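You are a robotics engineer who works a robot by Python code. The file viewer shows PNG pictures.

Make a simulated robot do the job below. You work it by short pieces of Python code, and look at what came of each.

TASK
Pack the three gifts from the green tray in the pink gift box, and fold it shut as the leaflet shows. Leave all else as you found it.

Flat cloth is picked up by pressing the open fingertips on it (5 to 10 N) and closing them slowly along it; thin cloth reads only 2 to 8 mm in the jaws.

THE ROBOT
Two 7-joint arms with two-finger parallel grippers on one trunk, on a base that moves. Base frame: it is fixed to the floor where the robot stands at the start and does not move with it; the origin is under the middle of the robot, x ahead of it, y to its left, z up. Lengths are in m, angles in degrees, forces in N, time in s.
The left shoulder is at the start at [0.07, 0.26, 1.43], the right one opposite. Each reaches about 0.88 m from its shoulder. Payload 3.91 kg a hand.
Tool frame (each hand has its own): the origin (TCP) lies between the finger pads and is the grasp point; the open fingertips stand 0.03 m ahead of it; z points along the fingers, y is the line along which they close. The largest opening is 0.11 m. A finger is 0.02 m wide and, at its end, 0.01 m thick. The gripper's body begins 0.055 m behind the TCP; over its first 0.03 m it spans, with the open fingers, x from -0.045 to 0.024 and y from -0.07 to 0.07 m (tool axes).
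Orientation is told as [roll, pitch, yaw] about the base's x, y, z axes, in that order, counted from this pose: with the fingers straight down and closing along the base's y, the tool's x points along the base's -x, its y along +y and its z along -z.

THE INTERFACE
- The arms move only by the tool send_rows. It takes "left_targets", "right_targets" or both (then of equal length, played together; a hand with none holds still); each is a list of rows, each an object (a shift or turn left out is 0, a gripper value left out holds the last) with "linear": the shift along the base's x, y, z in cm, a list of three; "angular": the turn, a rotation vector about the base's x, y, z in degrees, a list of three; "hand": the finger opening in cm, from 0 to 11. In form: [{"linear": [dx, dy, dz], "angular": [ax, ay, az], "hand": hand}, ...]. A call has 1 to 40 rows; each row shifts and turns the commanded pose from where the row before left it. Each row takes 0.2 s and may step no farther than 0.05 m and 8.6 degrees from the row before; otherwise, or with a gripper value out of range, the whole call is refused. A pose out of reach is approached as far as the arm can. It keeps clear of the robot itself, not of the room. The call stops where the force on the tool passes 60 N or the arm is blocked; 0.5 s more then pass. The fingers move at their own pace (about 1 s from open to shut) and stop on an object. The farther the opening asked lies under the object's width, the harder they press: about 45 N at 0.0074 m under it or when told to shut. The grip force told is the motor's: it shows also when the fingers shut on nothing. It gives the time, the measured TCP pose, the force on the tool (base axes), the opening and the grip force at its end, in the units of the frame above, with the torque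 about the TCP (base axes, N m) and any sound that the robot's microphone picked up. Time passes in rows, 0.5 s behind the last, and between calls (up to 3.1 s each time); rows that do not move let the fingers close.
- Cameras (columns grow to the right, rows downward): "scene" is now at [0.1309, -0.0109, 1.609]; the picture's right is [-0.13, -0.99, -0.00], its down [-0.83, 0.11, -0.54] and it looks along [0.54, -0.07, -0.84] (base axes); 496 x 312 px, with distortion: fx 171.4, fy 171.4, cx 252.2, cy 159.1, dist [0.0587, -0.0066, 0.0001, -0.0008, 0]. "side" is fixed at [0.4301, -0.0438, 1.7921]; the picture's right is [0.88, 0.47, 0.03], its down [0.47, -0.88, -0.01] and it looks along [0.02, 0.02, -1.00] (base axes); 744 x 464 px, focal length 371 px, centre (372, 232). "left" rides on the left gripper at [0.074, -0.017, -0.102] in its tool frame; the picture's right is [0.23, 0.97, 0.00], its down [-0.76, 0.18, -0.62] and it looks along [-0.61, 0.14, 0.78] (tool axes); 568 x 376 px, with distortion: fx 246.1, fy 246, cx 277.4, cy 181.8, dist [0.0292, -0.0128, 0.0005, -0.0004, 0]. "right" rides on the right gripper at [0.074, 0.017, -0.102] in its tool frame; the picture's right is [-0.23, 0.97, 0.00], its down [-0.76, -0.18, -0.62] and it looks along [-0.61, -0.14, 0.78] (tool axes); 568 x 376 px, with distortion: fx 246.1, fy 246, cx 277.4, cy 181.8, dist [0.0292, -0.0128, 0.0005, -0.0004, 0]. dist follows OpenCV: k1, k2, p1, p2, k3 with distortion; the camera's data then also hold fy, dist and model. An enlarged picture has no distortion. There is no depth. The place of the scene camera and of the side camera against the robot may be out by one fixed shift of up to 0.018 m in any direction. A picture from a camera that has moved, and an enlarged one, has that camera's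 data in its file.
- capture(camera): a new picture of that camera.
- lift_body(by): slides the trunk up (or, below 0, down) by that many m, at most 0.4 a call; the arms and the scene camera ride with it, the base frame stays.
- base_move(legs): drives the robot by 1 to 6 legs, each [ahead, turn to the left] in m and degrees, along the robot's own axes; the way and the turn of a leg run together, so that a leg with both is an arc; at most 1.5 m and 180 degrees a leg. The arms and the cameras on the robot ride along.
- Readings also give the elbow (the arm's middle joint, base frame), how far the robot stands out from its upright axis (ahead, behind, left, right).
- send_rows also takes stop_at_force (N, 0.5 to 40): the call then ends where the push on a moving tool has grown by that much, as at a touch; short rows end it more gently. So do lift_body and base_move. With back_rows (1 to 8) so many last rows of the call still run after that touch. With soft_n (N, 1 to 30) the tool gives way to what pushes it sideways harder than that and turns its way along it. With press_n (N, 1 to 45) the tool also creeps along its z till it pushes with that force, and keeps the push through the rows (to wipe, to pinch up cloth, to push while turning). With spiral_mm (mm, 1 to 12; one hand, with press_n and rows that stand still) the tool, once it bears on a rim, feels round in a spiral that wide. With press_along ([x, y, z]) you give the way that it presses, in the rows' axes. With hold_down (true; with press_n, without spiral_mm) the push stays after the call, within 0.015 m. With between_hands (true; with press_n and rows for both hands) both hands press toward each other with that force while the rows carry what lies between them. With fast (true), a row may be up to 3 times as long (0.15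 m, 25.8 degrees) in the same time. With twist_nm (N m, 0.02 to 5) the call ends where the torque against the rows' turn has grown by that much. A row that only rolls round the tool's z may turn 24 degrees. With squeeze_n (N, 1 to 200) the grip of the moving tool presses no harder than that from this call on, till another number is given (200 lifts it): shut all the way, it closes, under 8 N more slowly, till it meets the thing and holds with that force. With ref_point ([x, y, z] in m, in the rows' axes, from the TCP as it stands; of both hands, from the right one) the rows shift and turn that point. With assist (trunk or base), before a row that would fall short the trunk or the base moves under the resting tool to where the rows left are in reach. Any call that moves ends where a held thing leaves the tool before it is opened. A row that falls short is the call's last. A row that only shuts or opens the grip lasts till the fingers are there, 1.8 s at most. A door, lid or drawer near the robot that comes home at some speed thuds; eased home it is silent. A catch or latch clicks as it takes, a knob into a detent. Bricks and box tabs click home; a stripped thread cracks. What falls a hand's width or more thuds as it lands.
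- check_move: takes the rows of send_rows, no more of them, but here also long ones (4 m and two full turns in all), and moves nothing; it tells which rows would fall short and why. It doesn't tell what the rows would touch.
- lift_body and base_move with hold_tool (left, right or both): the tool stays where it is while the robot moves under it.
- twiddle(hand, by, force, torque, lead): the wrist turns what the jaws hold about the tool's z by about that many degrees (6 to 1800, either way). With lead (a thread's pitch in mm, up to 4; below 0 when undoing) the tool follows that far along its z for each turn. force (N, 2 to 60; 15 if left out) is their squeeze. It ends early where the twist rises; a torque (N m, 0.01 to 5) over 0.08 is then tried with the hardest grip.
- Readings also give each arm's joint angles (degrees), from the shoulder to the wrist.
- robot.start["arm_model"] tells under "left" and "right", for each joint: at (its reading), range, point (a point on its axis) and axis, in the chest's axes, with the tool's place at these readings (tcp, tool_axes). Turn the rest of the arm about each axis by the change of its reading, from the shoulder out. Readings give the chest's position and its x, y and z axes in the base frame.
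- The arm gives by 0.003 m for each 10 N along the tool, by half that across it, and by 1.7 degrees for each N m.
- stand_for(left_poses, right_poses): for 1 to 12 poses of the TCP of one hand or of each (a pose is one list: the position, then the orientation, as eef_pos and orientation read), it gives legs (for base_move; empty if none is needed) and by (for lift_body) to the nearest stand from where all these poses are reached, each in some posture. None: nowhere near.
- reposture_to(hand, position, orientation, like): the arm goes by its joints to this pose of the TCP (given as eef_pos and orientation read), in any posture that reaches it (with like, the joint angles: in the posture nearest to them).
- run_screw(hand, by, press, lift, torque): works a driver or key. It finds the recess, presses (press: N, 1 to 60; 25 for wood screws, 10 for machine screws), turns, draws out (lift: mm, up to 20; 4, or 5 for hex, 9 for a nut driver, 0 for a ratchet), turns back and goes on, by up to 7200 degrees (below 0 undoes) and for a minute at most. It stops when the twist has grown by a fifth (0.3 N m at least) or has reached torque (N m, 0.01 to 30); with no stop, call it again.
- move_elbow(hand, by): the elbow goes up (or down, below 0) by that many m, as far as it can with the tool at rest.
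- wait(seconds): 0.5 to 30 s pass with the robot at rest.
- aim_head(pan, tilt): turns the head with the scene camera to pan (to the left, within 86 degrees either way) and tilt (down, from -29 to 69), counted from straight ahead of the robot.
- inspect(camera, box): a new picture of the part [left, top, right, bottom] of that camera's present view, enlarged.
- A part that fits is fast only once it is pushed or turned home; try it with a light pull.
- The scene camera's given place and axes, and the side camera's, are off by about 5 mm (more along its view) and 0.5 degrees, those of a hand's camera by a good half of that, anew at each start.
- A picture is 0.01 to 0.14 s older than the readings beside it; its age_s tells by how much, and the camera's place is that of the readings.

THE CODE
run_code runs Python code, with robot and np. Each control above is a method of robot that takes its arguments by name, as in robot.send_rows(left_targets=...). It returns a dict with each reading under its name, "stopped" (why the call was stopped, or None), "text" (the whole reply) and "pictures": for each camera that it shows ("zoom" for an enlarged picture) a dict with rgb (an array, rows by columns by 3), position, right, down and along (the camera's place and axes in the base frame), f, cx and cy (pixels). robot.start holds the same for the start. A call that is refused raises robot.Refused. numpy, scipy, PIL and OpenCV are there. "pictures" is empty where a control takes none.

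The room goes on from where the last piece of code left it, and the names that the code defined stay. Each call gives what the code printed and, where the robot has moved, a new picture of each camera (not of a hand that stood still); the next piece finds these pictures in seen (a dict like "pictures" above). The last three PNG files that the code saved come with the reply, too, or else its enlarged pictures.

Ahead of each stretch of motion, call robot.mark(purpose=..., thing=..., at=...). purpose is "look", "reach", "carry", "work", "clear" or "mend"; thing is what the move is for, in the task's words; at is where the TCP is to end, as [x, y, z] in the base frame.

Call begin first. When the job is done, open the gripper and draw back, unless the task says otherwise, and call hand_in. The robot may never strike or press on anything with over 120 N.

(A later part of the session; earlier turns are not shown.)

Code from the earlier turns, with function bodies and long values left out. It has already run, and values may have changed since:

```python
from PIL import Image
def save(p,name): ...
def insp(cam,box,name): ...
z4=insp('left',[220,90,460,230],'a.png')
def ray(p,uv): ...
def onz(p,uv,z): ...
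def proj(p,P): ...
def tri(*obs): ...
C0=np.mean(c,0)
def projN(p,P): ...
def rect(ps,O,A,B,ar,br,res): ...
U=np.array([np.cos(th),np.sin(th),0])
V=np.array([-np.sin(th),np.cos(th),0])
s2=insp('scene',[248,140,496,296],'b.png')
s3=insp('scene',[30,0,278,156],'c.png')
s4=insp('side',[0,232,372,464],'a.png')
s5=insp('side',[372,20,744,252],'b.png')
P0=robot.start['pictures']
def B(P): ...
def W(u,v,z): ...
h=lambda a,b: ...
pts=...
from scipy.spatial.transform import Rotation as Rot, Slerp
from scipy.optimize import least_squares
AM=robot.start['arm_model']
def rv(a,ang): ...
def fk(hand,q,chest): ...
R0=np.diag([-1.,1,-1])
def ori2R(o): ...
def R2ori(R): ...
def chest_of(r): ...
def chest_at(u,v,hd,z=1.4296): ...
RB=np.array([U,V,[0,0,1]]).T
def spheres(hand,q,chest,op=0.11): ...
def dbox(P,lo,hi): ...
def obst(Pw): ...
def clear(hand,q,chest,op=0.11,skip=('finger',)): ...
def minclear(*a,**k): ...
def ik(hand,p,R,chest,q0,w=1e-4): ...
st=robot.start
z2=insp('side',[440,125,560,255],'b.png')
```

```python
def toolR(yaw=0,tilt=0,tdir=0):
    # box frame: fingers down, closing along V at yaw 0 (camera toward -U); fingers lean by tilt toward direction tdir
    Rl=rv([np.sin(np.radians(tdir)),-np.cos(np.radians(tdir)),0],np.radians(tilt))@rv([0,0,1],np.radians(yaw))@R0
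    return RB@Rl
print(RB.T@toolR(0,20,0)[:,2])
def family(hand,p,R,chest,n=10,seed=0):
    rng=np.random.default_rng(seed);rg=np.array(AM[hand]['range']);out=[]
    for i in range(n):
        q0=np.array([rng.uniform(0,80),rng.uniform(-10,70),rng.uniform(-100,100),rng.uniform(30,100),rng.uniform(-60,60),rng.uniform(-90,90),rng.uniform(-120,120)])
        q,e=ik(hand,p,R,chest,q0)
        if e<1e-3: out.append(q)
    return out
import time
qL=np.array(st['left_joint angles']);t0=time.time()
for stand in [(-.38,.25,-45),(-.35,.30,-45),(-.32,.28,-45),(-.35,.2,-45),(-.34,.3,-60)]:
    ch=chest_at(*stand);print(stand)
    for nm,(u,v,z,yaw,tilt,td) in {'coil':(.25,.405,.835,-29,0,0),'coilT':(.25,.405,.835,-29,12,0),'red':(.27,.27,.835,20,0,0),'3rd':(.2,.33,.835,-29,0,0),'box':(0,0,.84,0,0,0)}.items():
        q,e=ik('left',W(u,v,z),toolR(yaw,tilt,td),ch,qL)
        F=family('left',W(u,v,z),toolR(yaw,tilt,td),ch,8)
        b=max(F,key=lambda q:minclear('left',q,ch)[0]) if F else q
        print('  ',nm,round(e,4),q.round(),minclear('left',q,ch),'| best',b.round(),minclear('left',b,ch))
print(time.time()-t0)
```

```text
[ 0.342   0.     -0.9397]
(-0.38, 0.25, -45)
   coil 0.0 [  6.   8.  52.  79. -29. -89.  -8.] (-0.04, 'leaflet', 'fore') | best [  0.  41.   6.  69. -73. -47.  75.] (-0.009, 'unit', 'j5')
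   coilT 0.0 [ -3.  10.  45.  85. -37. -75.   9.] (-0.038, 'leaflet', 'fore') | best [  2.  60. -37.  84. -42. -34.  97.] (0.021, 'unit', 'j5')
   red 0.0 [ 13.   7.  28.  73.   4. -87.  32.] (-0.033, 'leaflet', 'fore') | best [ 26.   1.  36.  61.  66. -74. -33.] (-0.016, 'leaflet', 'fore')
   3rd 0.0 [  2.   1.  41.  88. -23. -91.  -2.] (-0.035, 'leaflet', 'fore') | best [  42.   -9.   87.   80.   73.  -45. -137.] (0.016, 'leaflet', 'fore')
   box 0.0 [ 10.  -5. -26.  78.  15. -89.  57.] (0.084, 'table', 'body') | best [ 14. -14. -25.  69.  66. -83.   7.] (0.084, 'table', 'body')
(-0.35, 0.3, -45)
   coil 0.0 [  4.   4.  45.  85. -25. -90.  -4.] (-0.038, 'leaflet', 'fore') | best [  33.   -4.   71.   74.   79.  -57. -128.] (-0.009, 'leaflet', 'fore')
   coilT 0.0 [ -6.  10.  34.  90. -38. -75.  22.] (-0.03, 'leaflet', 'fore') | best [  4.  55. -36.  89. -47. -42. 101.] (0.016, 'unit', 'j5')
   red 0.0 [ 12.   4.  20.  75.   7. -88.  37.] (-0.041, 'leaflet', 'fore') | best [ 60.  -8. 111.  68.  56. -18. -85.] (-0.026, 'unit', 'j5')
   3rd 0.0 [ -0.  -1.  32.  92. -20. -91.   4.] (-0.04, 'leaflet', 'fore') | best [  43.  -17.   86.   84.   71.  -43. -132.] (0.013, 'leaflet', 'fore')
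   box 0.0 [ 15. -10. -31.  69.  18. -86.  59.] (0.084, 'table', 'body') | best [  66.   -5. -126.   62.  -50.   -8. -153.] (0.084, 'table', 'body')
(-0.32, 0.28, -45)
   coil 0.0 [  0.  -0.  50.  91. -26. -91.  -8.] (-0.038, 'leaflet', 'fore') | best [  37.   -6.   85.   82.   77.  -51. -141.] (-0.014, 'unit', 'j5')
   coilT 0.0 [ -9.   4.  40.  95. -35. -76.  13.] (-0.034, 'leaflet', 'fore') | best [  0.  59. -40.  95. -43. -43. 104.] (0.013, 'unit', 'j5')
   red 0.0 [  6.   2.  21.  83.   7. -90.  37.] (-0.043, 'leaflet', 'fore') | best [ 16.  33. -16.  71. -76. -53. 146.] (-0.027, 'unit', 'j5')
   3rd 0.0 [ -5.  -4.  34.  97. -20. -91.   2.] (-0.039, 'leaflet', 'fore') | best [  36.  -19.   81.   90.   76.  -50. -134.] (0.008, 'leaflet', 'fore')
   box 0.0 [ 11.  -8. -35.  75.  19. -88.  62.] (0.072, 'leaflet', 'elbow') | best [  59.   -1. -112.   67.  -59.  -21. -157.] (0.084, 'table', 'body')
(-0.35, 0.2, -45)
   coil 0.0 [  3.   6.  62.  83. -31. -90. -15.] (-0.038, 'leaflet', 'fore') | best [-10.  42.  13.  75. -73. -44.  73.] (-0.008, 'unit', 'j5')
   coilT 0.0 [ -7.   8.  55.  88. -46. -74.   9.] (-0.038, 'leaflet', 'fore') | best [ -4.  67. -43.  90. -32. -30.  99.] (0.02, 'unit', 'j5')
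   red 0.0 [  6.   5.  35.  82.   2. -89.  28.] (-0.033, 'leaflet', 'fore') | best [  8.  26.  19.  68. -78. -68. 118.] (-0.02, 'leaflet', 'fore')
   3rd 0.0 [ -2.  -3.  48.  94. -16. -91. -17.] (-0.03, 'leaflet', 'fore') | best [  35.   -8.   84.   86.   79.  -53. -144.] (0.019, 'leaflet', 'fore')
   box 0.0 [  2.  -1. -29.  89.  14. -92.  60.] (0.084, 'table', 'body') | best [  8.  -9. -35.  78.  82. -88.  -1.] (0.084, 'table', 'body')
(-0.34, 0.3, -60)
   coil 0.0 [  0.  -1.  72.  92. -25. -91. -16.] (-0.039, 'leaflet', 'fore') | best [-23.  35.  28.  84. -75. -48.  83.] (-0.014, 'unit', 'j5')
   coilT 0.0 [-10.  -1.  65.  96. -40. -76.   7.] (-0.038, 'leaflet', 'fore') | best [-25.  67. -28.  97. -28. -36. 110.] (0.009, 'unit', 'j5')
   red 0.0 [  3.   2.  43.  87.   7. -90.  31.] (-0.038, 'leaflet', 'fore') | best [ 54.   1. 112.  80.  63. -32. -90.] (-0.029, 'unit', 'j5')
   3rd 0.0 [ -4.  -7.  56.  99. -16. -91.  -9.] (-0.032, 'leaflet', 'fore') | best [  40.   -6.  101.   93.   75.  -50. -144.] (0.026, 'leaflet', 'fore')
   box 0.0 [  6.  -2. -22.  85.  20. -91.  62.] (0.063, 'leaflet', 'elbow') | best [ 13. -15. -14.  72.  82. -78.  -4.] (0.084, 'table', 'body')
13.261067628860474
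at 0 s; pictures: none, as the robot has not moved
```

```python
qR=np.array(st['right_joint angles']);t0=time.time()
for stand in [(-.38,.10,35,1.43),(-.38,.10,35,1.33),(-.33,.12,30,1.38),(-.33,.12,45,1.43),(-.30,.10,15,1.38)]:
    ch=chest_at(*stand);print(stand)
    for nm,(u,v,z,yaw,tilt,td) in {'coil':(.25,.405,.835,70,20,70),'coil2':(.25,.405,.835,70,35,70),'red':(.27,.27,.835,20,20,20),'red2':(.27,.27,.835,110,20,110),'3rd':(.2,.33,.835,70,20,70),'box':(0,0,.84,0,20,0),'box2':(0,0,.84,70,20,70)}.items():
        q,e=ik('right',W(u,v,z),toolR(yaw,tilt,td),ch,qR)
        F=family('right',W(u,v,z),toolR(yaw,tilt,td),ch,6)
        b=max(F,key=lambda q:minclear('right',q,ch)[0]) if F else q
        print('  ',nm,round(e,4),q.round(),minclear('right',q,ch),'| best',b.round(),minclear('right',b,ch))
print(time.time()-t0)
print(robot.check_move(left_targets=[{'linear':[0,-3,8]},{'linear':[-25,5,0]}],right_targets=[{'linear':[0,0,0]},{'linear':[-12,15,0],'angular':[0,-20,0]}])['text'])
```

```text
(-0.38, 0.1, 35, 1.43)
   coil 0.0224 [  58.   -8. -145.   11.  -17.   23.  117.] (0.009, 'leaflet', 'j5') | best [  58.   -8. -145.   11.  -17.   23.  117.] (0.009, 'leaflet', 'j5')
   coil2 0.0043 [  54.   -5. -145.   10.   -1.   17.  120.] (0.016, 'leaflet', 'fore') | best [  54.   -5. -145.   10.   -1.   17.  120.] (0.016, 'leaflet', 'fore')
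   red 0.0 [ 52.  15. -82.  42. -40. -31. 115.] (0.026, 'unit', 'j5') | best [ 41.  14. -50.  45. -33. -48.  85.] (0.054, 'unit', 'j5')
   red2 0.0 [  60.    7. -136.   18.  -18.   39.   65.] (-0.013, 'unit', 'j5') | best [  44.   -3.   31.   24.    7.  -64. -102.] (0.024, 'unit', 'j5')
   3rd 0.0 [ 56.  13. -98.  48. -35. -12.  83.] (0.027, 'leaflet', 'j5') | best [ 46.  13. -68.  46. -41. -26.  59.] (0.041, 'leaflet', 'j6')
   box 0.0 [  33.   46. -104.  113.  -30.  -74.  161.] (0.083, 'table', 'body') | best [ -6.  43. -63. 113.  28. -74.  78.] (0.083, 'table', 'body')
   box2 0.0 [  25.   58. -100.  112.    1.  -42.   61.] (0.083, 'table', 'body') | best [  32.   57. -110.  112.    5.  -42.   63.] (0.083, 'table', 'body')
(-0.38, 0.1, 35, 1.33)
   coil 0.0 [ 67.   2. -93.  29. -48.  -4.  79.] (0.013, 'unit', 'j5') | best [ 50.   1. -26.  34. -42. -51.  25.] (0.038, 'unit', 'j5')
   coil2 0.0 [ 64.  15. -97.  53. -28. -11.  85.] (0.042, 'unit', 'j5') | best [ 51.  14. -61.  51. -37. -25.  56.] (0.054, 'table', 'cam')
   red 0.0 [ 62.  23. -85.  64. -57. -35. 135.] (0.012, 'unit', 'j5') | best [ 29.   8. -16.  71. -28. -78.  56.] (0.065, 'unit', 'j6')
   red2 0.0 [ 67.  23. -94.  48. -53.   9.  39.] (-0.025, 'unit', 'j5') | best [ 38.  -2.  27.  52. -45. -87. -51.] (0.044, 'unit', 'j6')
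   3rd 0.0 [ 61.  22. -86.  69. -51. -24.  90.] (0.039, 'unit', 'j5') | best [ 50.  20. -62.  67. -59. -36.  75.] (0.042, 'unit', 'j5')
   box 0.0 [  1.  53. -67. 133.  16. -90.  94.] (0.083, 'table', 'body') | best [ 20.  54. -96. 133.  32. -90.  94.] (0.083, 'table', 'body')
   box2 0.0 [ 24.  68. -87. 131. -16. -51.  70.] (0.083, 'table', 'body') | best [  48.   65. -120.  131.   -2.  -51.   71.] (0.083, 'table', 'body')
(-0.33, 0.12, 30, 1.38)
   coil 0.0 [ 61.  -3. -97.  29. -43.  -6.  79.] (0.011, 'unit', 'j5') | best [ 43.  -4. -30.  35. -34. -50.  19.] (0.041, 'unit', 'j5')
   coil2 0.0 [ 57.   9. -96.  51. -24. -14.  78.] (0.043, 'unit', 'j5') | best [ 46.   8. -65.  49. -30. -24.  52.] (0.054, 'table', 'cam')
   red 0.0 [ 56.  17. -87.  64. -51. -40. 131.] (0.012, 'unit', 'j5') | best [ 24.   6. -26.  70. -16. -73.  50.] (0.065, 'unit', 'j6')
   red2 0.0 [ 62.  18. -95.  49. -49.   4.  39.] (-0.024, 'unit', 'j5') | best [ 32.  -4.  17.  51. -43. -79. -50.] (0.044, 'unit', 'j6')
   3rd 0.0 [ 56.  16. -91.  68. -45. -26.  87.] (0.038, 'unit', 'j5') | best [ 44.  15. -65.  66. -51. -39.  69.] (0.044, 'leaflet', 'j6')
   box 0.0 [  8.  47. -70. 125. -41. -86. 145.] (0.083, 'table', 'body') | best [  43.   40. -138.  125.   48.  -86.  107.] (0.083, 'table', 'body')
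   box2 0.0 [ 19.  61. -93. 124.  -1. -51.  54.] (0.083, 'table', 'body') | best [  36.   58. -117.  124.   10.  -51.   57.] (0.083, 'table', 'body')
(-0.33, 0.12, 45, 1.43)
   coil 0.0 [ 55.  19. -96.  51. -35. -14.  89.] (0.002, 'unit', 'j5') | best [ 31.  11. -24.  50. -36. -49.  27.] (0.036, 'unit', 'j5')
   coil2 0.0 [ 45.  27. -86.  61. -16. -20.  74.] (0.044, 'unit', 'j5') | best [ 30.  21. -47.  59. -24. -28.  44.] (0.054, 'table', 'cam')
   red 0.0 [ 48.  34. -89.  73. -42. -41. 137.] (0.008, 'unit', 'j5') | best [ 11.  12. -11.  77.  -5. -69.  41.] (0.061, 'leaflet', 'j5')
   red2 0.0 [  56.   37. -102.   63.  -33.    4.   49.] (-0.027, 'unit', 'fore') | best [ 23.  -7.  39.  66.  -6. -83. -93.] (0.041, 'unit', 'j6')
   3rd 0.0 [ 50.  32. -93.  76. -33. -28.  91.] (0.035, 'unit', 'j5') | best [ 28.  28. -51.  74. -43. -42.  64.] (0.043, 'leaflet', 'j6')
   box 0.0 [  42.   39. -143.  118.    3.  -83.  170.] (0.083, 'table', 'body') | best [-13.  42. -79. 115.  76. -68.  55.] (0.083, 'table', 'body')
   box2 0.0 [  4.  60. -99. 116.  32. -43.  45.] (0.083, 'table', 'body') | best [  13.   59. -113.  115.   37.  -44.   48.] (0.083, 'table', 'body')
(-0.3, 0.1, 15, 1.38)
   coil 0.0327 [ 46. -21. -41.  22. -24. -41.  13.] (0.042, 'leaflet', 'fore') | best [ 46. -21. -41.  22. -24. -41.  13.] (0.042, 'leaflet', 'fore')
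   coil2 0.0109 [  58.  -21. -122.   20.  -19.    6.   90.] (0.022, 'leaflet', 'j5') | best [  58.  -21. -122.   20.  -19.    6.   90.] (0.022, 'leaflet', 'j5')
   red 0.0 [ 53.  -6. -78.  41. -45. -43. 107.] (0.03, 'unit', 'j5') | best [ 35.  -9. -44.  51. -13. -65.  51.] (0.065, 'unit', 'j6')
   red2 0.0 [  66.  -14. -139.   23.  -28.   36.   63.] (-0.017, 'unit', 'j5') | best [ 42. -17.   1.  29. -18. -69. -68.] (0.031, 'unit', 'j5')
   3rd 0.0 [ 56.  -9. -92.  44. -46. -21.  75.] (0.039, 'leaflet', 'j5') | best [ 51.  -9. -78.  43. -47. -30.  63.] (0.042, 'leaflet', 'j6')
   box 0.0 [  3.  30. -56. 120. -50. -90. 126.] (0.083, 'table', 'body') | best [  32.   33. -116.  120.   44.  -90.   81.] (0.083, 'table', 'body')
   box2 0.0 [ 29.  46. -91. 121. -29. -55.  67.] (0.083, 'table', 'body') | best [  47.   42. -116.  121.  -17.  -54.   74.] (0.083, 'table', 'body')
15.902433633804321
left hand would fall short: row 1, 2 (row 1: the arm would meet the robot's body; short by 0.052 m and 0.0 degrees; another posture of the arm reaches the last pose; with assist the robot looks for a place from which the rows are in reach)
right hand would fall short: row 2 (row 2: joint 5, 7 at its end (1 is at the shoulder); short by 0.033 m and 3.0 degrees; another posture of the arm reaches the last pose; with assist the robot looks for a place from which the rows are in reach)
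at 0 s; pictures: scene, side
```

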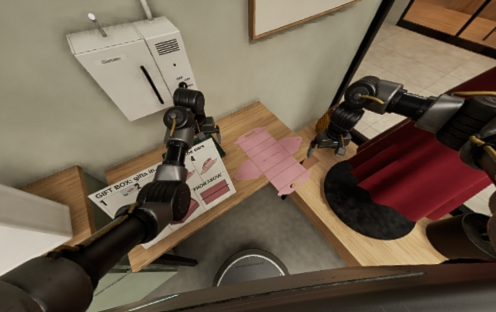

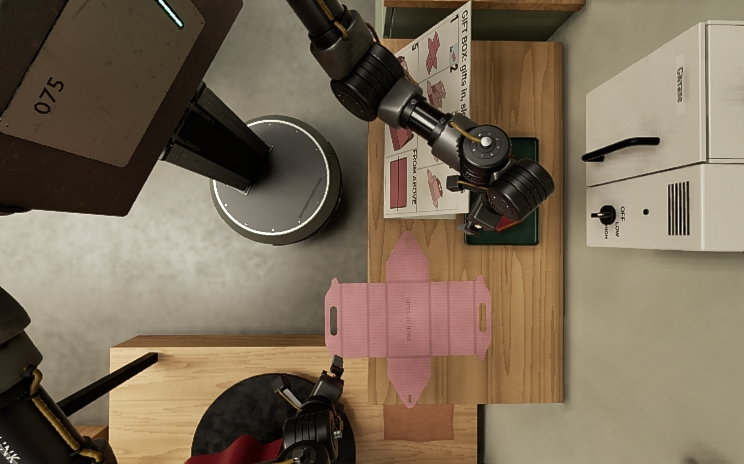

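```python
S=dict(robot.start)
CMD={h:[np.array(S[h+'_eef_pos'],float),ori2R(S[h+'_orientation'])] for h in('left','right')}
def upd(r):
    for k,v in r.items():
        if k!='pictures':S[k]=v
    return r
def cur(h): return np.array(S[h+'_eef_pos'],float),ori2R(S[h+'_orientation'])
def resync(h): CMD[h]=list(cur(h))
def interp(start,wps,v=0.04,w=7.5):
    # wps: list of (p,R,hand or None[,v]) -> dense poses
    p,R=start;out=[]
    for wp in wps:
        p1,R1=np.array(wp[0],float),wp[1];g=wp[2] if len(wp)>2 else None;vv=wp[3] if len(wp)>3 else v
        rot=Rot.from_matrix(R1@R.T).as_rotvec()
        n=max(1,int(np.ceil(max(np.linalg.norm(p1-p)/vv,np.degrees(np.linalg.norm(rot))/w)-1e-9)))
        for i in range(1,n+1): out.append((p+(p1-p)*i/n,Rot.from_rotvec(rot*i/n).as_matrix()@R,g))
        p,R=p1,R1
    return out
def rows_of(start,poses):
    p,R=start;rows=[]
    for p1,R1,g in poses:
        r={'linear':[float(x) for x in (p1-p)*100],'angular':[float(x) for x in np.degrees(Rot.from_matrix(R1@R.T).as_rotvec())]}
        if g is not None:r['hand']=float(g)
        rows.append(r);p,R=p1,R1
    return rows
def sim(h,poses,chest=None,q=None,every=1,op=None,show=True):
    chest=chest or chest_of(S);q=np.array(S[h+'_joint angles']) if q is None else np.array(q,float);op=S[h+'_gripper_width'] if op is None else op
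    for i,(p,R,g) in enumerate(poses):
        if g is not None:op=g/100
        q,e=ik(h,p,R,chest,q)
        if show and(i%every==0 or i==len(poses)-1):print(i,B(p).round(3),round(e,4),q.round(),minclear(h,q,chest,op))
    return q
def pitchR(a): return rv([0,-1,0],np.radians(a))@R0
pl=interp(CMD['left'],[([.635,.134,1.09],pitchR(20)),([.62,.14,1.14],pitchR(40)),([.50,.18,1.15],pitchR(55)),([.36,.23,1.12],pitchR(55))])
sim('left',pl)
print(robot.check_move(left_targets=rows_of(CMD['left'],pl))['text'])
ch=chest_at(-.38,.10,35,1.33)
for q0 in ([10,25,-40,110,-20,-60,40],[0,15,-20,110,0,-70,20]):
  q,e=ik('right',W(.07,.07,.98),toolR(35,30,35),ch,np.array(q0,float));p,R,pts,_=fk('right',q,chest_of(S));print(q,e,p,R2ori(R),pts[3])
```

```text
0 [0.133 0.289 1.057] 0.0 [  36.   -9.   -7.   77.  -13. -108.   22.] (0.019, 'leaflet', 'finger')
1 [0.138 0.286 1.074] 0.0 [  35.   -7.   -9.   83.  -13. -106.   24.] (0.024, 'leaflet', 'finger')
2 [0.142 0.284 1.09 ] 0.0 [  34.   -6.  -11.   88.  -13. -103.   25.] (0.032, 'leaflet', 'finger')
3 [0.139 0.288 1.107] 0.0 [  31.   -4.  -14.   94.  -14. -100.   28.] (0.034, 'leaflet', 'finger')
4 [0.136 0.292 1.123] 0.0 [ 30.  -1. -17. 100. -14. -97.  31.] (0.041, 'leaflet', 'finger')
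5 [0.132 0.296 1.14 ] 0.0 [ 29.   3. -20. 106. -17. -94.  37.] (0.053, 'leaflet', 'finger')
6 [0.111 0.319 1.142] 0.0 [ 25.   7. -22. 114. -17. -94.  41.] (0.048, 'leaflet', 'finger')
7 [0.089 0.343 1.145] 0.0 [ 22.  12. -26. 121. -18. -93.  47.] (0.056, 'leaflet', 'finger')
8 [0.068 0.366 1.148] 0.0 [ 20.  19. -30. 128. -22. -92.  58.] (0.056, 'leaflet', 'finger')
9 [0.047 0.389 1.15 ] 0.0 [ 21.  26. -35. 134. -32. -92.  75.] (0.058, 'leaflet', 'finger')
10 [0.022 0.417 1.142] 0.0 [ 17.  30. -35. 139. -35. -93.  80.] (0.058, 'leaflet', 'finger')
11 [-0.002  0.445  1.135] 0.0081 [  83.   36. -132.  142.    0.  -98.  123.] (0.06, 'leaflet', 'finger')
12 [-0.027  0.473  1.128] 0.0282 [  86.   26. -145.  142.   -5. -105.  142.] (0.063, 'leaflet', 'finger')
13 [-0.052  0.501  1.12 ] 0.0435 [  79.   26. -145.  142.  -16. -113.  153.] (0.07, 'leaflet', 'finger')
left hand would fall short: row 13, 14 (row 13: joint 4 at its end (1 is at the shoulder); short by 0.038 m and 0.0 degrees; the last pose is in reach with the trunk moved by -0.5 m; with assist the robot looks for a place from which the rows are in reach)
[  -9.2239  -11.6058   13.8998  142.        0.1819 -103.5415  -18.2248] 0.02483784113267414 [ 0.3685 -0.2849  1.0633] [  0.6806 -27.9383   0.0077] [ 0.0398 -0.1912  1.0575]
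[  -9.2246  -11.6026   13.8967  142.        0.1841 -103.5416  -18.2226] 0.02483784113406569 [ 0.3685 -0.2849  1.0633] [  0.6803 -27.9382   0.0077] [ 0.0398 -0.1912  1.0575]
at 0 s; pictures: scene, side
```

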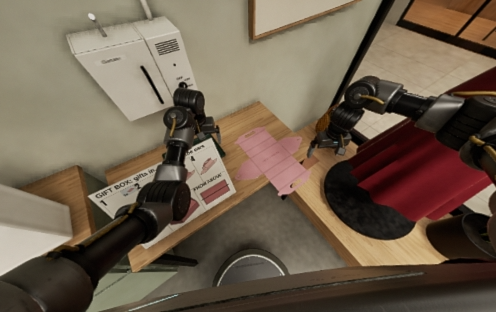

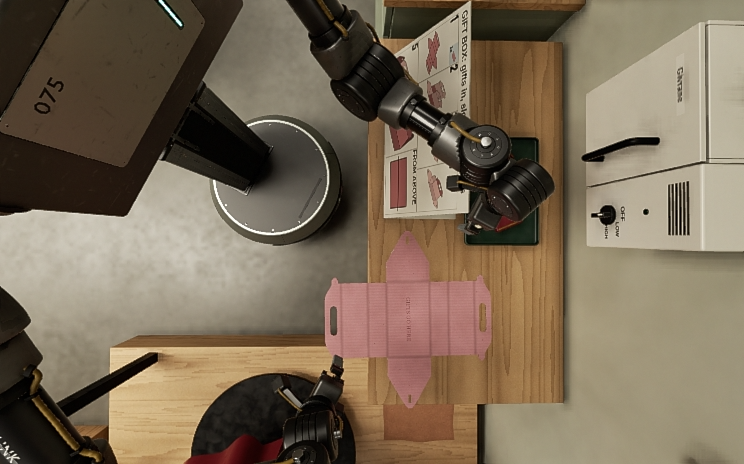

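```python
pl=interp(CMD['left'],[([.635,.134,1.09],pitchR(20)),([.62,.14,1.14],pitchR(40)),([.50,.17,1.135],pitchR(45)),([.29,.22,1.01],pitchR(45))])
q=sim('left',pl);print(fk('left',q,chest_of(S))[2][3])
pr=interp(CMD['right'],[([.34,-.26,1.02],pitchR(30))],v=0.014)
q=sim('right',pr,every=3);print(fk('right',q,chest_of(S))[2][3],len(pl),len(pr))
print(robot.check_move(left_targets=rows_of(CMD['left'],pl))['text'])
r=robot.check_move(right_targets=rows_of(CMD['right'],pr));print(r['text'],r.keys())
q,e=ik('right',np.array([.34,-.26,1.02]),pitchR(30),chest_of(S),np.array([-10,20,-25,120,0,-80,30.]));print(q,e,fk('right',q,chest_of(S))[2][3])
```

```text
0 [0.133 0.289 1.057] 0.0 [  36.   -9.   -7.   77.  -13. -108.   22.] (0.019, 'leaflet', 'finger')
1 [0.138 0.286 1.074] 0.0 [  35.   -7.   -9.   83.  -13. -106.   24.] (0.024, 'leaflet', 'finger')
2 [0.142 0.284 1.09 ] 0.0 [  34.   -6.  -11.   88.  -13. -103.   25.] (0.032, 'leaflet', 'finger')
3 [0.139 0.288 1.107] 0.0 [  31.   -4.  -14.   94.  -14. -100.   28.] (0.034, 'leaflet', 'finger')
4 [0.136 0.292 1.123] 0.0 [ 30.  -1. -17. 100. -14. -97.  31.] (0.041, 'leaflet', 'finger')
5 [0.132 0.296 1.14 ] 0.0 [ 29.   3. -20. 106. -17. -94.  37.] (0.053, 'leaflet', 'finger')
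6 [0.11  0.317 1.139] 0.0 [ 25.   4. -20. 112. -17. -96.  38.] (0.044, 'leaflet', 'finger')
7 [0.087 0.338 1.138] 0.0 [ 21.   7. -22. 119. -17. -97.  39.] (0.05, 'leaflet', 'finger')
8 [0.064 0.359 1.136] 0.0 [ 17.   9. -22. 125. -17. -98.  41.] (0.042, 'leaflet', 'finger')
9 [0.042 0.381 1.135] 0.0 [ 14.  12. -23. 131. -19. -98.  44.] (0.042, 'leaflet', 'finger')
10 [0.019 0.401 1.117] 0.0 [ 10.  16. -25. 134. -22. -96.  51.] (0.038, 'leaflet', 'finger')
11 [-0.004  0.422  1.099] 0.0 [  6.  20. -26. 137. -28. -95.  61.] (0.048, 'leaflet', 'finger')
12 [-0.027  0.443  1.081] 0.0 [  4.  26. -29. 140. -38. -93.  76.] (0.059, 'leaflet', 'finger')
13 [-0.049  0.464  1.064] 0.0 [  4.  30. -33. 141. -51. -93.  94.] (0.07, 'leaflet', 'finger')
14 [-0.072  0.485  1.046] 0.0 [ 23.  43. -67. 142. -48. -98. 121.] (0.08, 'leaflet', 'finger')
15 [-0.095  0.505  1.028] 0.0 [  28.   43.  -81.  142.  -55. -102.  137.] (0.091, 'leaflet', 'finger')
16 [-0.118  0.526  1.01 ] 0.0 [  26.   42.  -84.  141.  -64. -107.  149.] (0.102, 'leaflet', 'finger')
[0.2041 0.4921 1.1606]
0 [-0.205 -0.078  1.016] 0.0 [ 66.  46. -80.  92. -81. -18. 133.] (0.243, 'manneq', 'elbow')
3 [-0.227 -0.043  1.017] 0.0 [ 61.  49. -78. 107. -80. -27. 142.] (0.235, 'manneq', 'elbow')
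6 [-0.249 -0.009  1.018] 0.0 [ 58.  51. -79. 119. -80. -37. 152.] (0.234, 'manneq', 'elbow')
9 [-0.27   0.025  1.019] 0.0 [ 57.  50. -83. 129. -82. -48. 164.] (0.238, 'manneq', 'elbow')
12 [-0.292  0.059  1.019] 0.0056 [  89.   35. -145.  136.  -38.  -63.  170.] (0.266, 'manneq', 'elbow')
14 [-0.307  0.082  1.02 ] 0.0105 [  84.   34. -145.  140.  -37.  -75.  170.] (0.271, 'manneq', 'elbow')
[ 0.3886 -0.4568  1.3683] 17 15
every row is in reach
right hand would fall short: row 13, 15 (row 13: joint 5, 7 at its end (1 is at the shoulder); short by 0.015 m and 2.0 degrees; another posture of the arm reaches the last pose; with assist the robot looks for a place from which the rows are in reach) dict_keys(['stopped', 'text', 'right hand would fall short', 'pictures'])
[-17.9993  24.2086 -21.0303 139.9242  13.8656 -87.4704  17.7715] 6.405658271183747e-07 [-0.0108 -0.405   1.0881]
at 0 s; pictures: scene, side
```

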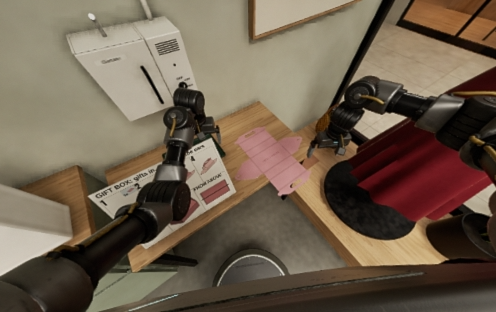

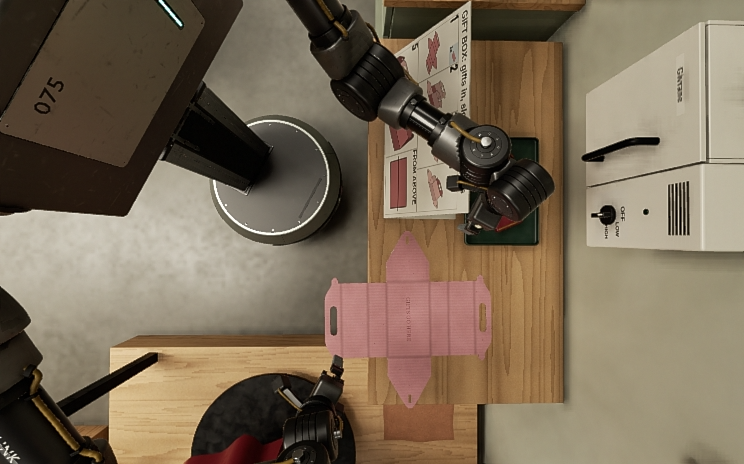

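```python
def brief(r,hands=('left','right')):
    print('t',r.get('t'),'stopped:',r.get('stopped'),{k:v for k,v in r.items() if k not in robot.start and k!='pictures'},'chest z',r.get('chest position',[0,0,0])[2])
    for h in hands:
        p,R=cur(h);f=np.array(S[h+'_wrist_force'])
        print(' ',h,'B',B(p),'err mm',((p-CMD[h][0])*1000).round(1),'deg',round(np.degrees(Rot.from_matrix(R@CMD[h][1].T).magnitude()),1),'F(B)',(RB.T@f).round(1),'M(B)',(RB.T@np.array(S[h+'_moment'])).round(2),'w',S[h+'_gripper_width'],'gf',S[h+'_finger_force'],'q',np.round(S[h+'_joint angles']),minclear(h,S[h+'_joint angles'],chest_of(S),S[h+'_gripper_width']))
def play(left=None,right=None,quiet=False,**kw):
    n=max(len(left or[]),len(right or[]));a={};hs=[]
    for h,ps in(('left',left),('right',right)):
        if ps:
            ps=list(ps)+[(ps[-1][0],ps[-1][1],None)]*(n-len(ps));a[h+'_targets']=rows_of(CMD[h],ps);hs.append((h,ps))
    r=upd(robot.send_rows(**a,**kw))
    for h,ps in hs:
        if r['stopped'] or 'press_n' in kw or 'soft_n' in kw: resync(h)
        else: CMD[h]=[ps[-1][0].copy(),ps[-1][1].copy()]
    if not quiet: brief(r,[h for h,_ in hs])
    return r
def chk(left=None,right=None):
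    n=max(len(left or[]),len(right or[]));a={}
    for h,ps in(('left',left),('right',right)):
        if ps: a[h+'_targets']=rows_of(CMD[h],list(ps)+[(ps[-1][0],ps[-1][1],None)]*(n-len(ps)))
    t=robot.check_move(**a)['text'];print(t);return t.startswith('every')
pl=interp(CMD['left'],[([.635,.134,1.09],pitchR(20)),([.62,.14,1.145],pitchR(38)),([.49,.17,1.135],pitchR(40)),([.30,.21,.99],pitchR(40))])
if chk(left=pl):
    robot.mark(purpose='clear',thing='leaflet',at=[.30,.21,.99])
    r=play(left=pl);print(r['text'])
```

```text
every row is in reach
t 4.0 stopped: None {"left joints allow a turn about the tool's z of": [310.0, -30.0]} chest z 1.4292
  left B [-0.1148  0.5141  0.9914] err mm [-1.7  0.9  1.4] deg 0.2 F(B) [-0.3  0.1 -0.3] M(B) [ 0.01 -0.03 -0.02] w 0.1097 gf 0.0 q [  5.  35. -50. 138. -83. -97. 141.] (0.089, 'leaflet', 'finger')
t: 4.0
left_eef_pos: [0.2983, 0.2109, 0.9914]
left_orientation: [-0.2, -39.9, 0.2]
left_wrist_force: [-0.3, -0.1, -0.3]
left_moment: [0.02, -0.02, -0.02]
left_gripper_width: 0.1097
left_finger_force: 0.0
left_joint angles: [5.2, 35.2, -49.6, 138.4, -83.1, -97.4, 140.9]
left_elbow: [0.1192, 0.4584, 1.1075]
right_eef_pos: [0.5183, -0.3566, 1.0159]
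right_orientation: [0.0, 0.0, -0.1]
right_wrist_force: [0.7, 0.3, 0.6]
right_moment: [0.0, 0.04, 0.0]
right_gripper_width: 0.1101
right_finger_force: 0.0
right_joint angles: [67.1, 44.3, -80.8, 86.2, -81.6, -15.7, 129.4]
right_elbow: [0.3399, -0.5028, 1.3218]
left joints allow a turn about the tool's z of: [310.0, -30.0]
trunk travel left (down, up): [-0.94, 0.0]
robot x, y, heading: [0.0001, -0.0014, 0.0]
stands out: [0.592, 0.284, 0.538, 0.577]
chest position: [-0.0002, 0.0001, 1.4292]
chest axes: [[1.0, 0.0001, 0.0], [-0.0001, 1.0, 0.0], [0.0, 0.0, 1.0]]
head pan, tilt: [-7.5, 57.3]
at 4 s; pictures: scene, left, side
```

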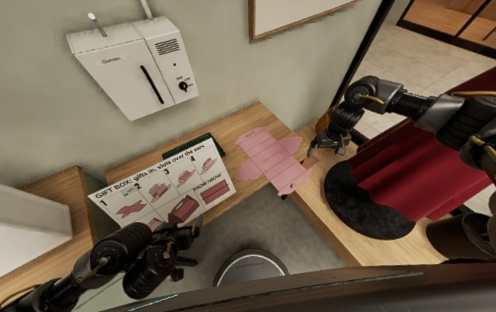

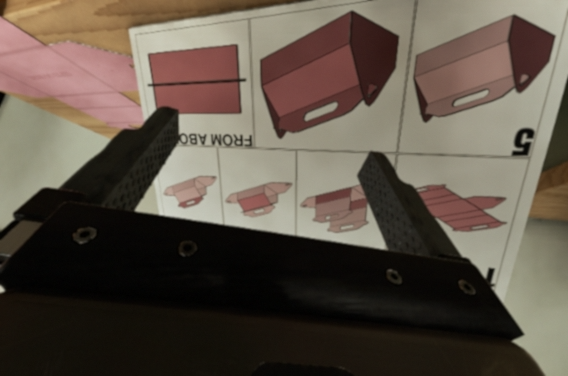

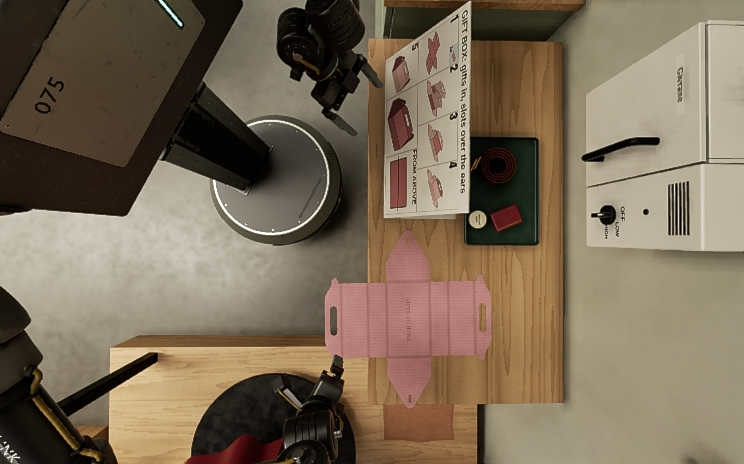

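```python
g1=insp('side',[440,132,564,250],'a.png')
l1=insp('scene',[85,150,175,225],'b.png');l2=insp('scene',[150,135,240,210],'b.png')
l4=insp('side',[380,0,480,120],'b.png');l5=insp('side',[380,105,480,225],'b.png')
up=W(.0935,0,1.067)-W(-.059,0,.80);up/=np.linalg.norm(up)
Image.fromarray(rect([l4,l5],W(-.059,.27,.80),-V,up,(-.43,.01),(0,.31),0.0003)).save('b.png')
l3=insp('left',[130,0,568,250],'c.png');Image.open('c.png').rotate(180).resize((1136,752),Image.LANCZOS).save('c.png')
```

```text
at 4 s; pictures: a.png, b.png, c.png
```

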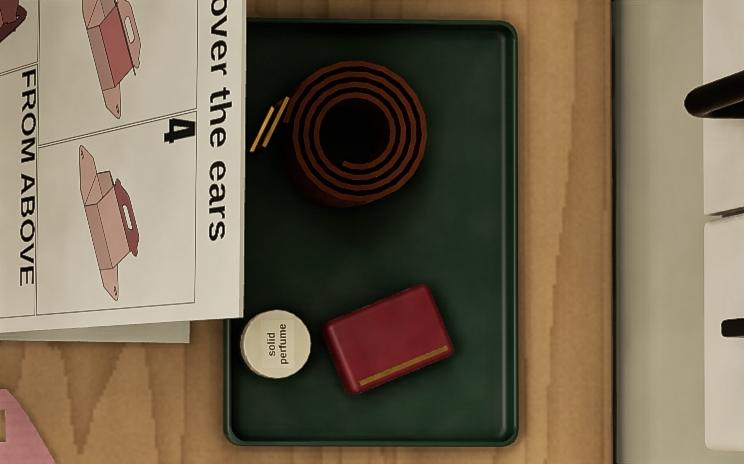

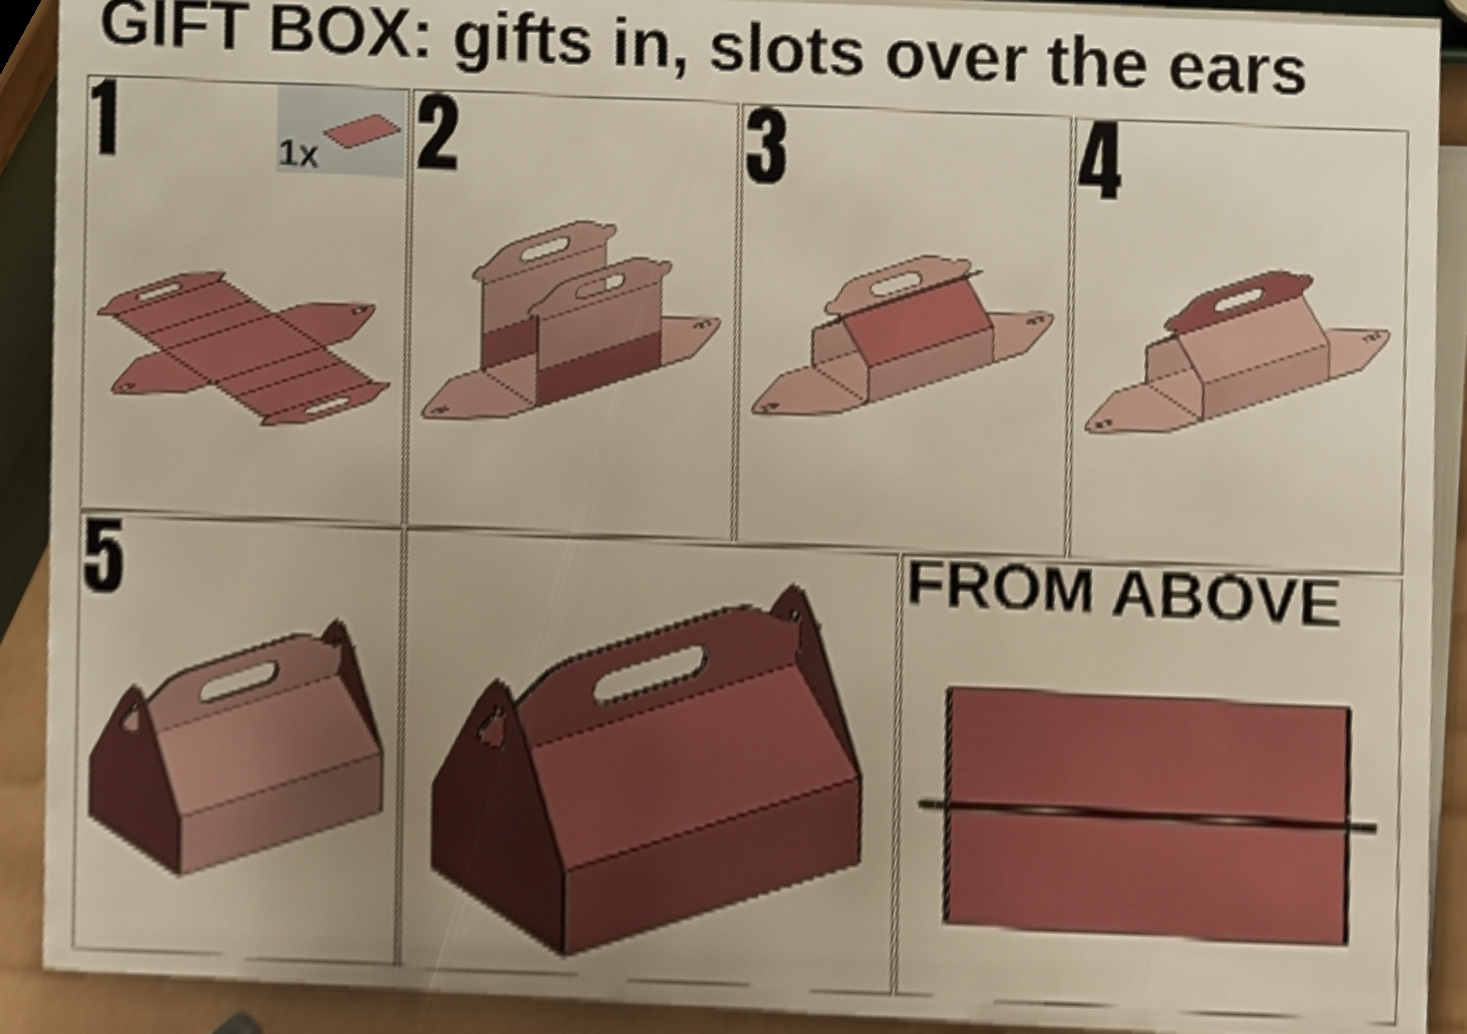

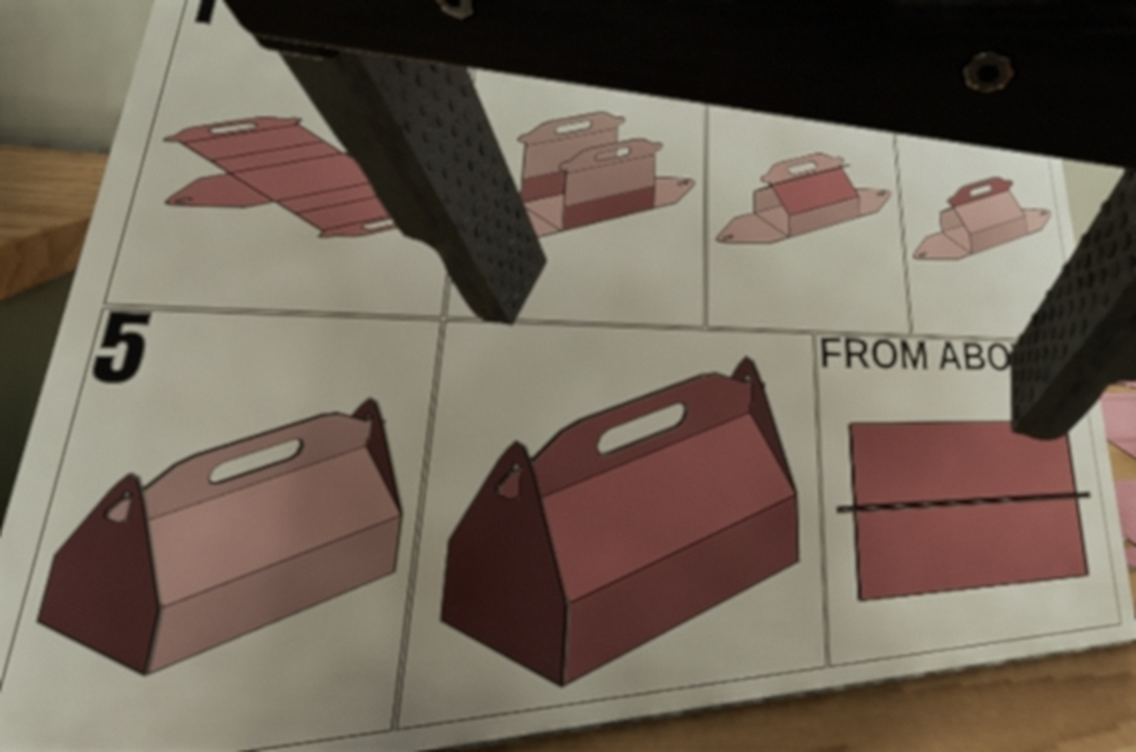

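```python
g2=insp('side',[462,140,530,190],'a.png');g3=insp('side',[462,195,530,245],'b.png')
def circ(P):
    P=np.array(P)[:,:2];A=np.c_[2*P,np.ones(len(P))];s=np.linalg.lstsq(A,(P**2).sum(1),rcond=None)[0];return s[:2],2*np.sqrt(s[2]+s[:2]@s[:2])
for z in(.83,.84,.85):
    print(z,'belt',circ([B(onz(g1,uv,z)) for uv in [(356,60),(427,132),(358,200),(290,135),(308,80),(406,180)]]),circ([B(onz(z4,uv,z)) for uv in [(297,135),(315,172),(345,187),(420,175),(452,143),(470,100)]]))
print('buckle',[B(onz(g1,uv,.845)) for uv in[(251,151),(273,105),(288,97),(265,147)]])
print('tin',circ([B(onz(g1,uv,.825)) for uv in [(276,309),(311,344),(276,379),(241,344)]]))
for z in(.82,.83):print('purse',[B(onz(g1,uv,z)) for uv in[(322,323),(424,282),(456,352),(354,395)]])
print(tri((g1,(360,383)),(z4,(106,183))),tri((g1,(447,348)),(z4,(163,246))))
print(B(tri((g1,(360,383)),(z4,(106,183)))[0]),B(tri((g1,(447,348)),(z4,(163,246)))[0]))
print('tray corner',B(tri((g1,(515,443)),(z4,(100,298)))[0]),B(tri((g1,(514,24)),(z4,(490,228)))[0]))
m1=insp('scene',[380,50,496,170],'c.png')
```

```text
0.83 belt (array([0.2415, 0.4046]), np.float64(0.09331889898731963)) (array([0.2488, 0.4066]), np.float64(0.09707054007480473))
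0.84 belt (array([0.2377, 0.4028]), np.float64(0.09234894888870776)) (array([0.2426, 0.4035]), np.float64(0.09395730915515722))
0.85 belt (array([0.2339, 0.401 ]), np.float64(0.09137899879009403)) (array([0.2364, 0.4005]), np.float64(0.09084407823550311))
buckle [array([0.1645, 0.3888, 0.845 ]), array([0.1797, 0.4188, 0.845 ]), array([0.1897, 0.4239, 0.845 ]), array([0.1738, 0.3913, 0.845 ])]
tin (array([0.1846, 0.2627]), np.float64(0.047064020098008266))
purse [array([0.2178, 0.2764, 0.82  ]), array([0.2879, 0.3029, 0.82  ]), array([0.3087, 0.2552, 0.82  ]), array([0.2385, 0.2275, 0.82  ])]
purse [array([0.2143, 0.2759, 0.83  ]), array([0.2837, 0.3021, 0.83  ]), array([0.3043, 0.2549, 0.83  ]), array([0.2348, 0.2275, 0.83  ])]
(array([0.7422, 0.1407, 0.8356]), [0.0032, 0.0032]) (array([0.7803, 0.1871, 0.8402]), [0.0026, 0.0026])
[0.2394 0.2375 0.8356] [0.2952 0.2596 0.8402]
tray corner [0.3532 0.1951 0.8129] [0.348  0.4732 0.8319]
at 4 s; pictures: a.png, b.png, c.png
```

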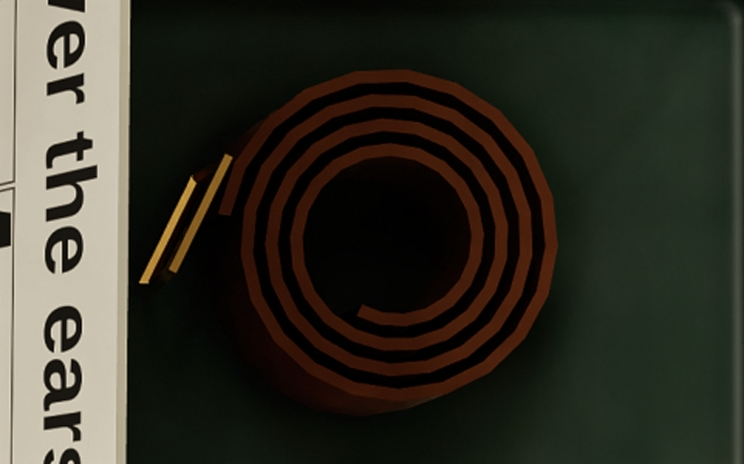

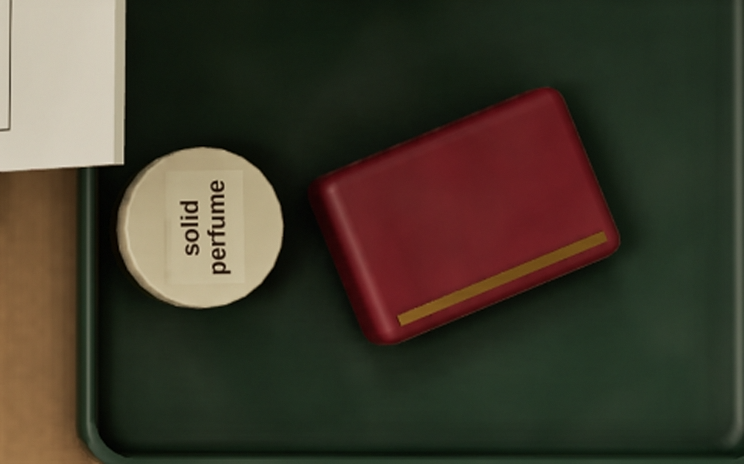

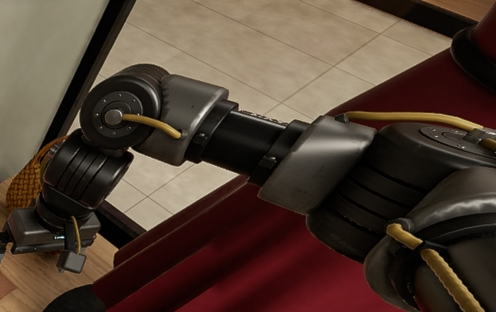

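```python
def rob():
    x,y,hd=S['robot x, y, heading'];b=B([x,y,0]);return np.array([b[0],b[1],hd-29])
def repost(h,p,R,like):
    r=upd(robot.reposture_to(hand=h,position=[float(x) for x in p],orientation=[float(x) for x in R2ori(R)],like=[float(x) for x in like]))
    CMD[h]=[np.array(p,float),R.copy()];brief(r,[h]);return r
def drive(legs,**kw):
    r=upd(robot.base_move(legs=[[float(a),float(b)] for a,b in legs],**kw));resync('left');resync('right');brief(r);print('robot',rob(),S['stands out']);return r
p=np.array([.34,-.22,.99]);q,e=ik('right',p,pitchR(25),chest_of(S),np.array([-15,15,-25,130,0,-85,30.]));print(q,e)
robot.mark(purpose='reach',thing='gifts in the green tray',at=p.tolist())
repost('right',p,pitchR(25),q)
robot.mark(purpose='reach',thing='gifts in the green tray',at=W(.07,.21,.99).tolist())
r=drive([[-0.06,-58]])
print(B(onz(s2,(168/2,245/2),0.0)),B(onz(s2,(160/2,232/2),0.03)))
```

```text
[-14.3943  20.4271 -23.0965 134.3362  -2.8776 -90.7525  33.3293] 4.083343196425552e-08
t 7.3 stopped: None {} chest z 1.4299
  right B [-0.2876  0.117   0.9899] err mm [-0.3 -0.2 -0.1] deg 0.1 F(B) [-0.7  0.3 -0.5] M(B) [-0.03  0.01 -0.04] w 0.1101 gf 0.0 q [-14.  21. -23. 134.  -4. -90.  34.] (0.259, 'leaflet', 'finger')
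t 10.7 stopped: None {} chest z 1.4291
  left B [-0.2939  0.2255  0.9906] err mm [0. 0. 0.] deg 0.0 F(B) [0.6 0.6 0.8] M(B) [-0.01 -0.04  0.02] w 0.1097 gf 0.0 q [  5.  35. -50. 138. -83. -97. 141.] (0.084, 'leaflet', 'elbow')
  right B [-0.7255  0.1833  0.9907] err mm [0. 0. 0.] deg 0.0 F(B) [-0.2  0.9  0. ] M(B) [-0.01  0.02 -0.01] w 0.1101 gf 0.1 q [-14.  21. -23. 134.  -4. -90.  34.] (0.593, 'table', 'body')
robot [ -0.5062   0.524  -89.6   ] [0.362, 0.284, 0.538, 0.455]
[-0.0933 -0.1762  0.    ] [-0.064  -0.1715  0.03  ]
at 11 s; pictures: scene, right, left, side
```

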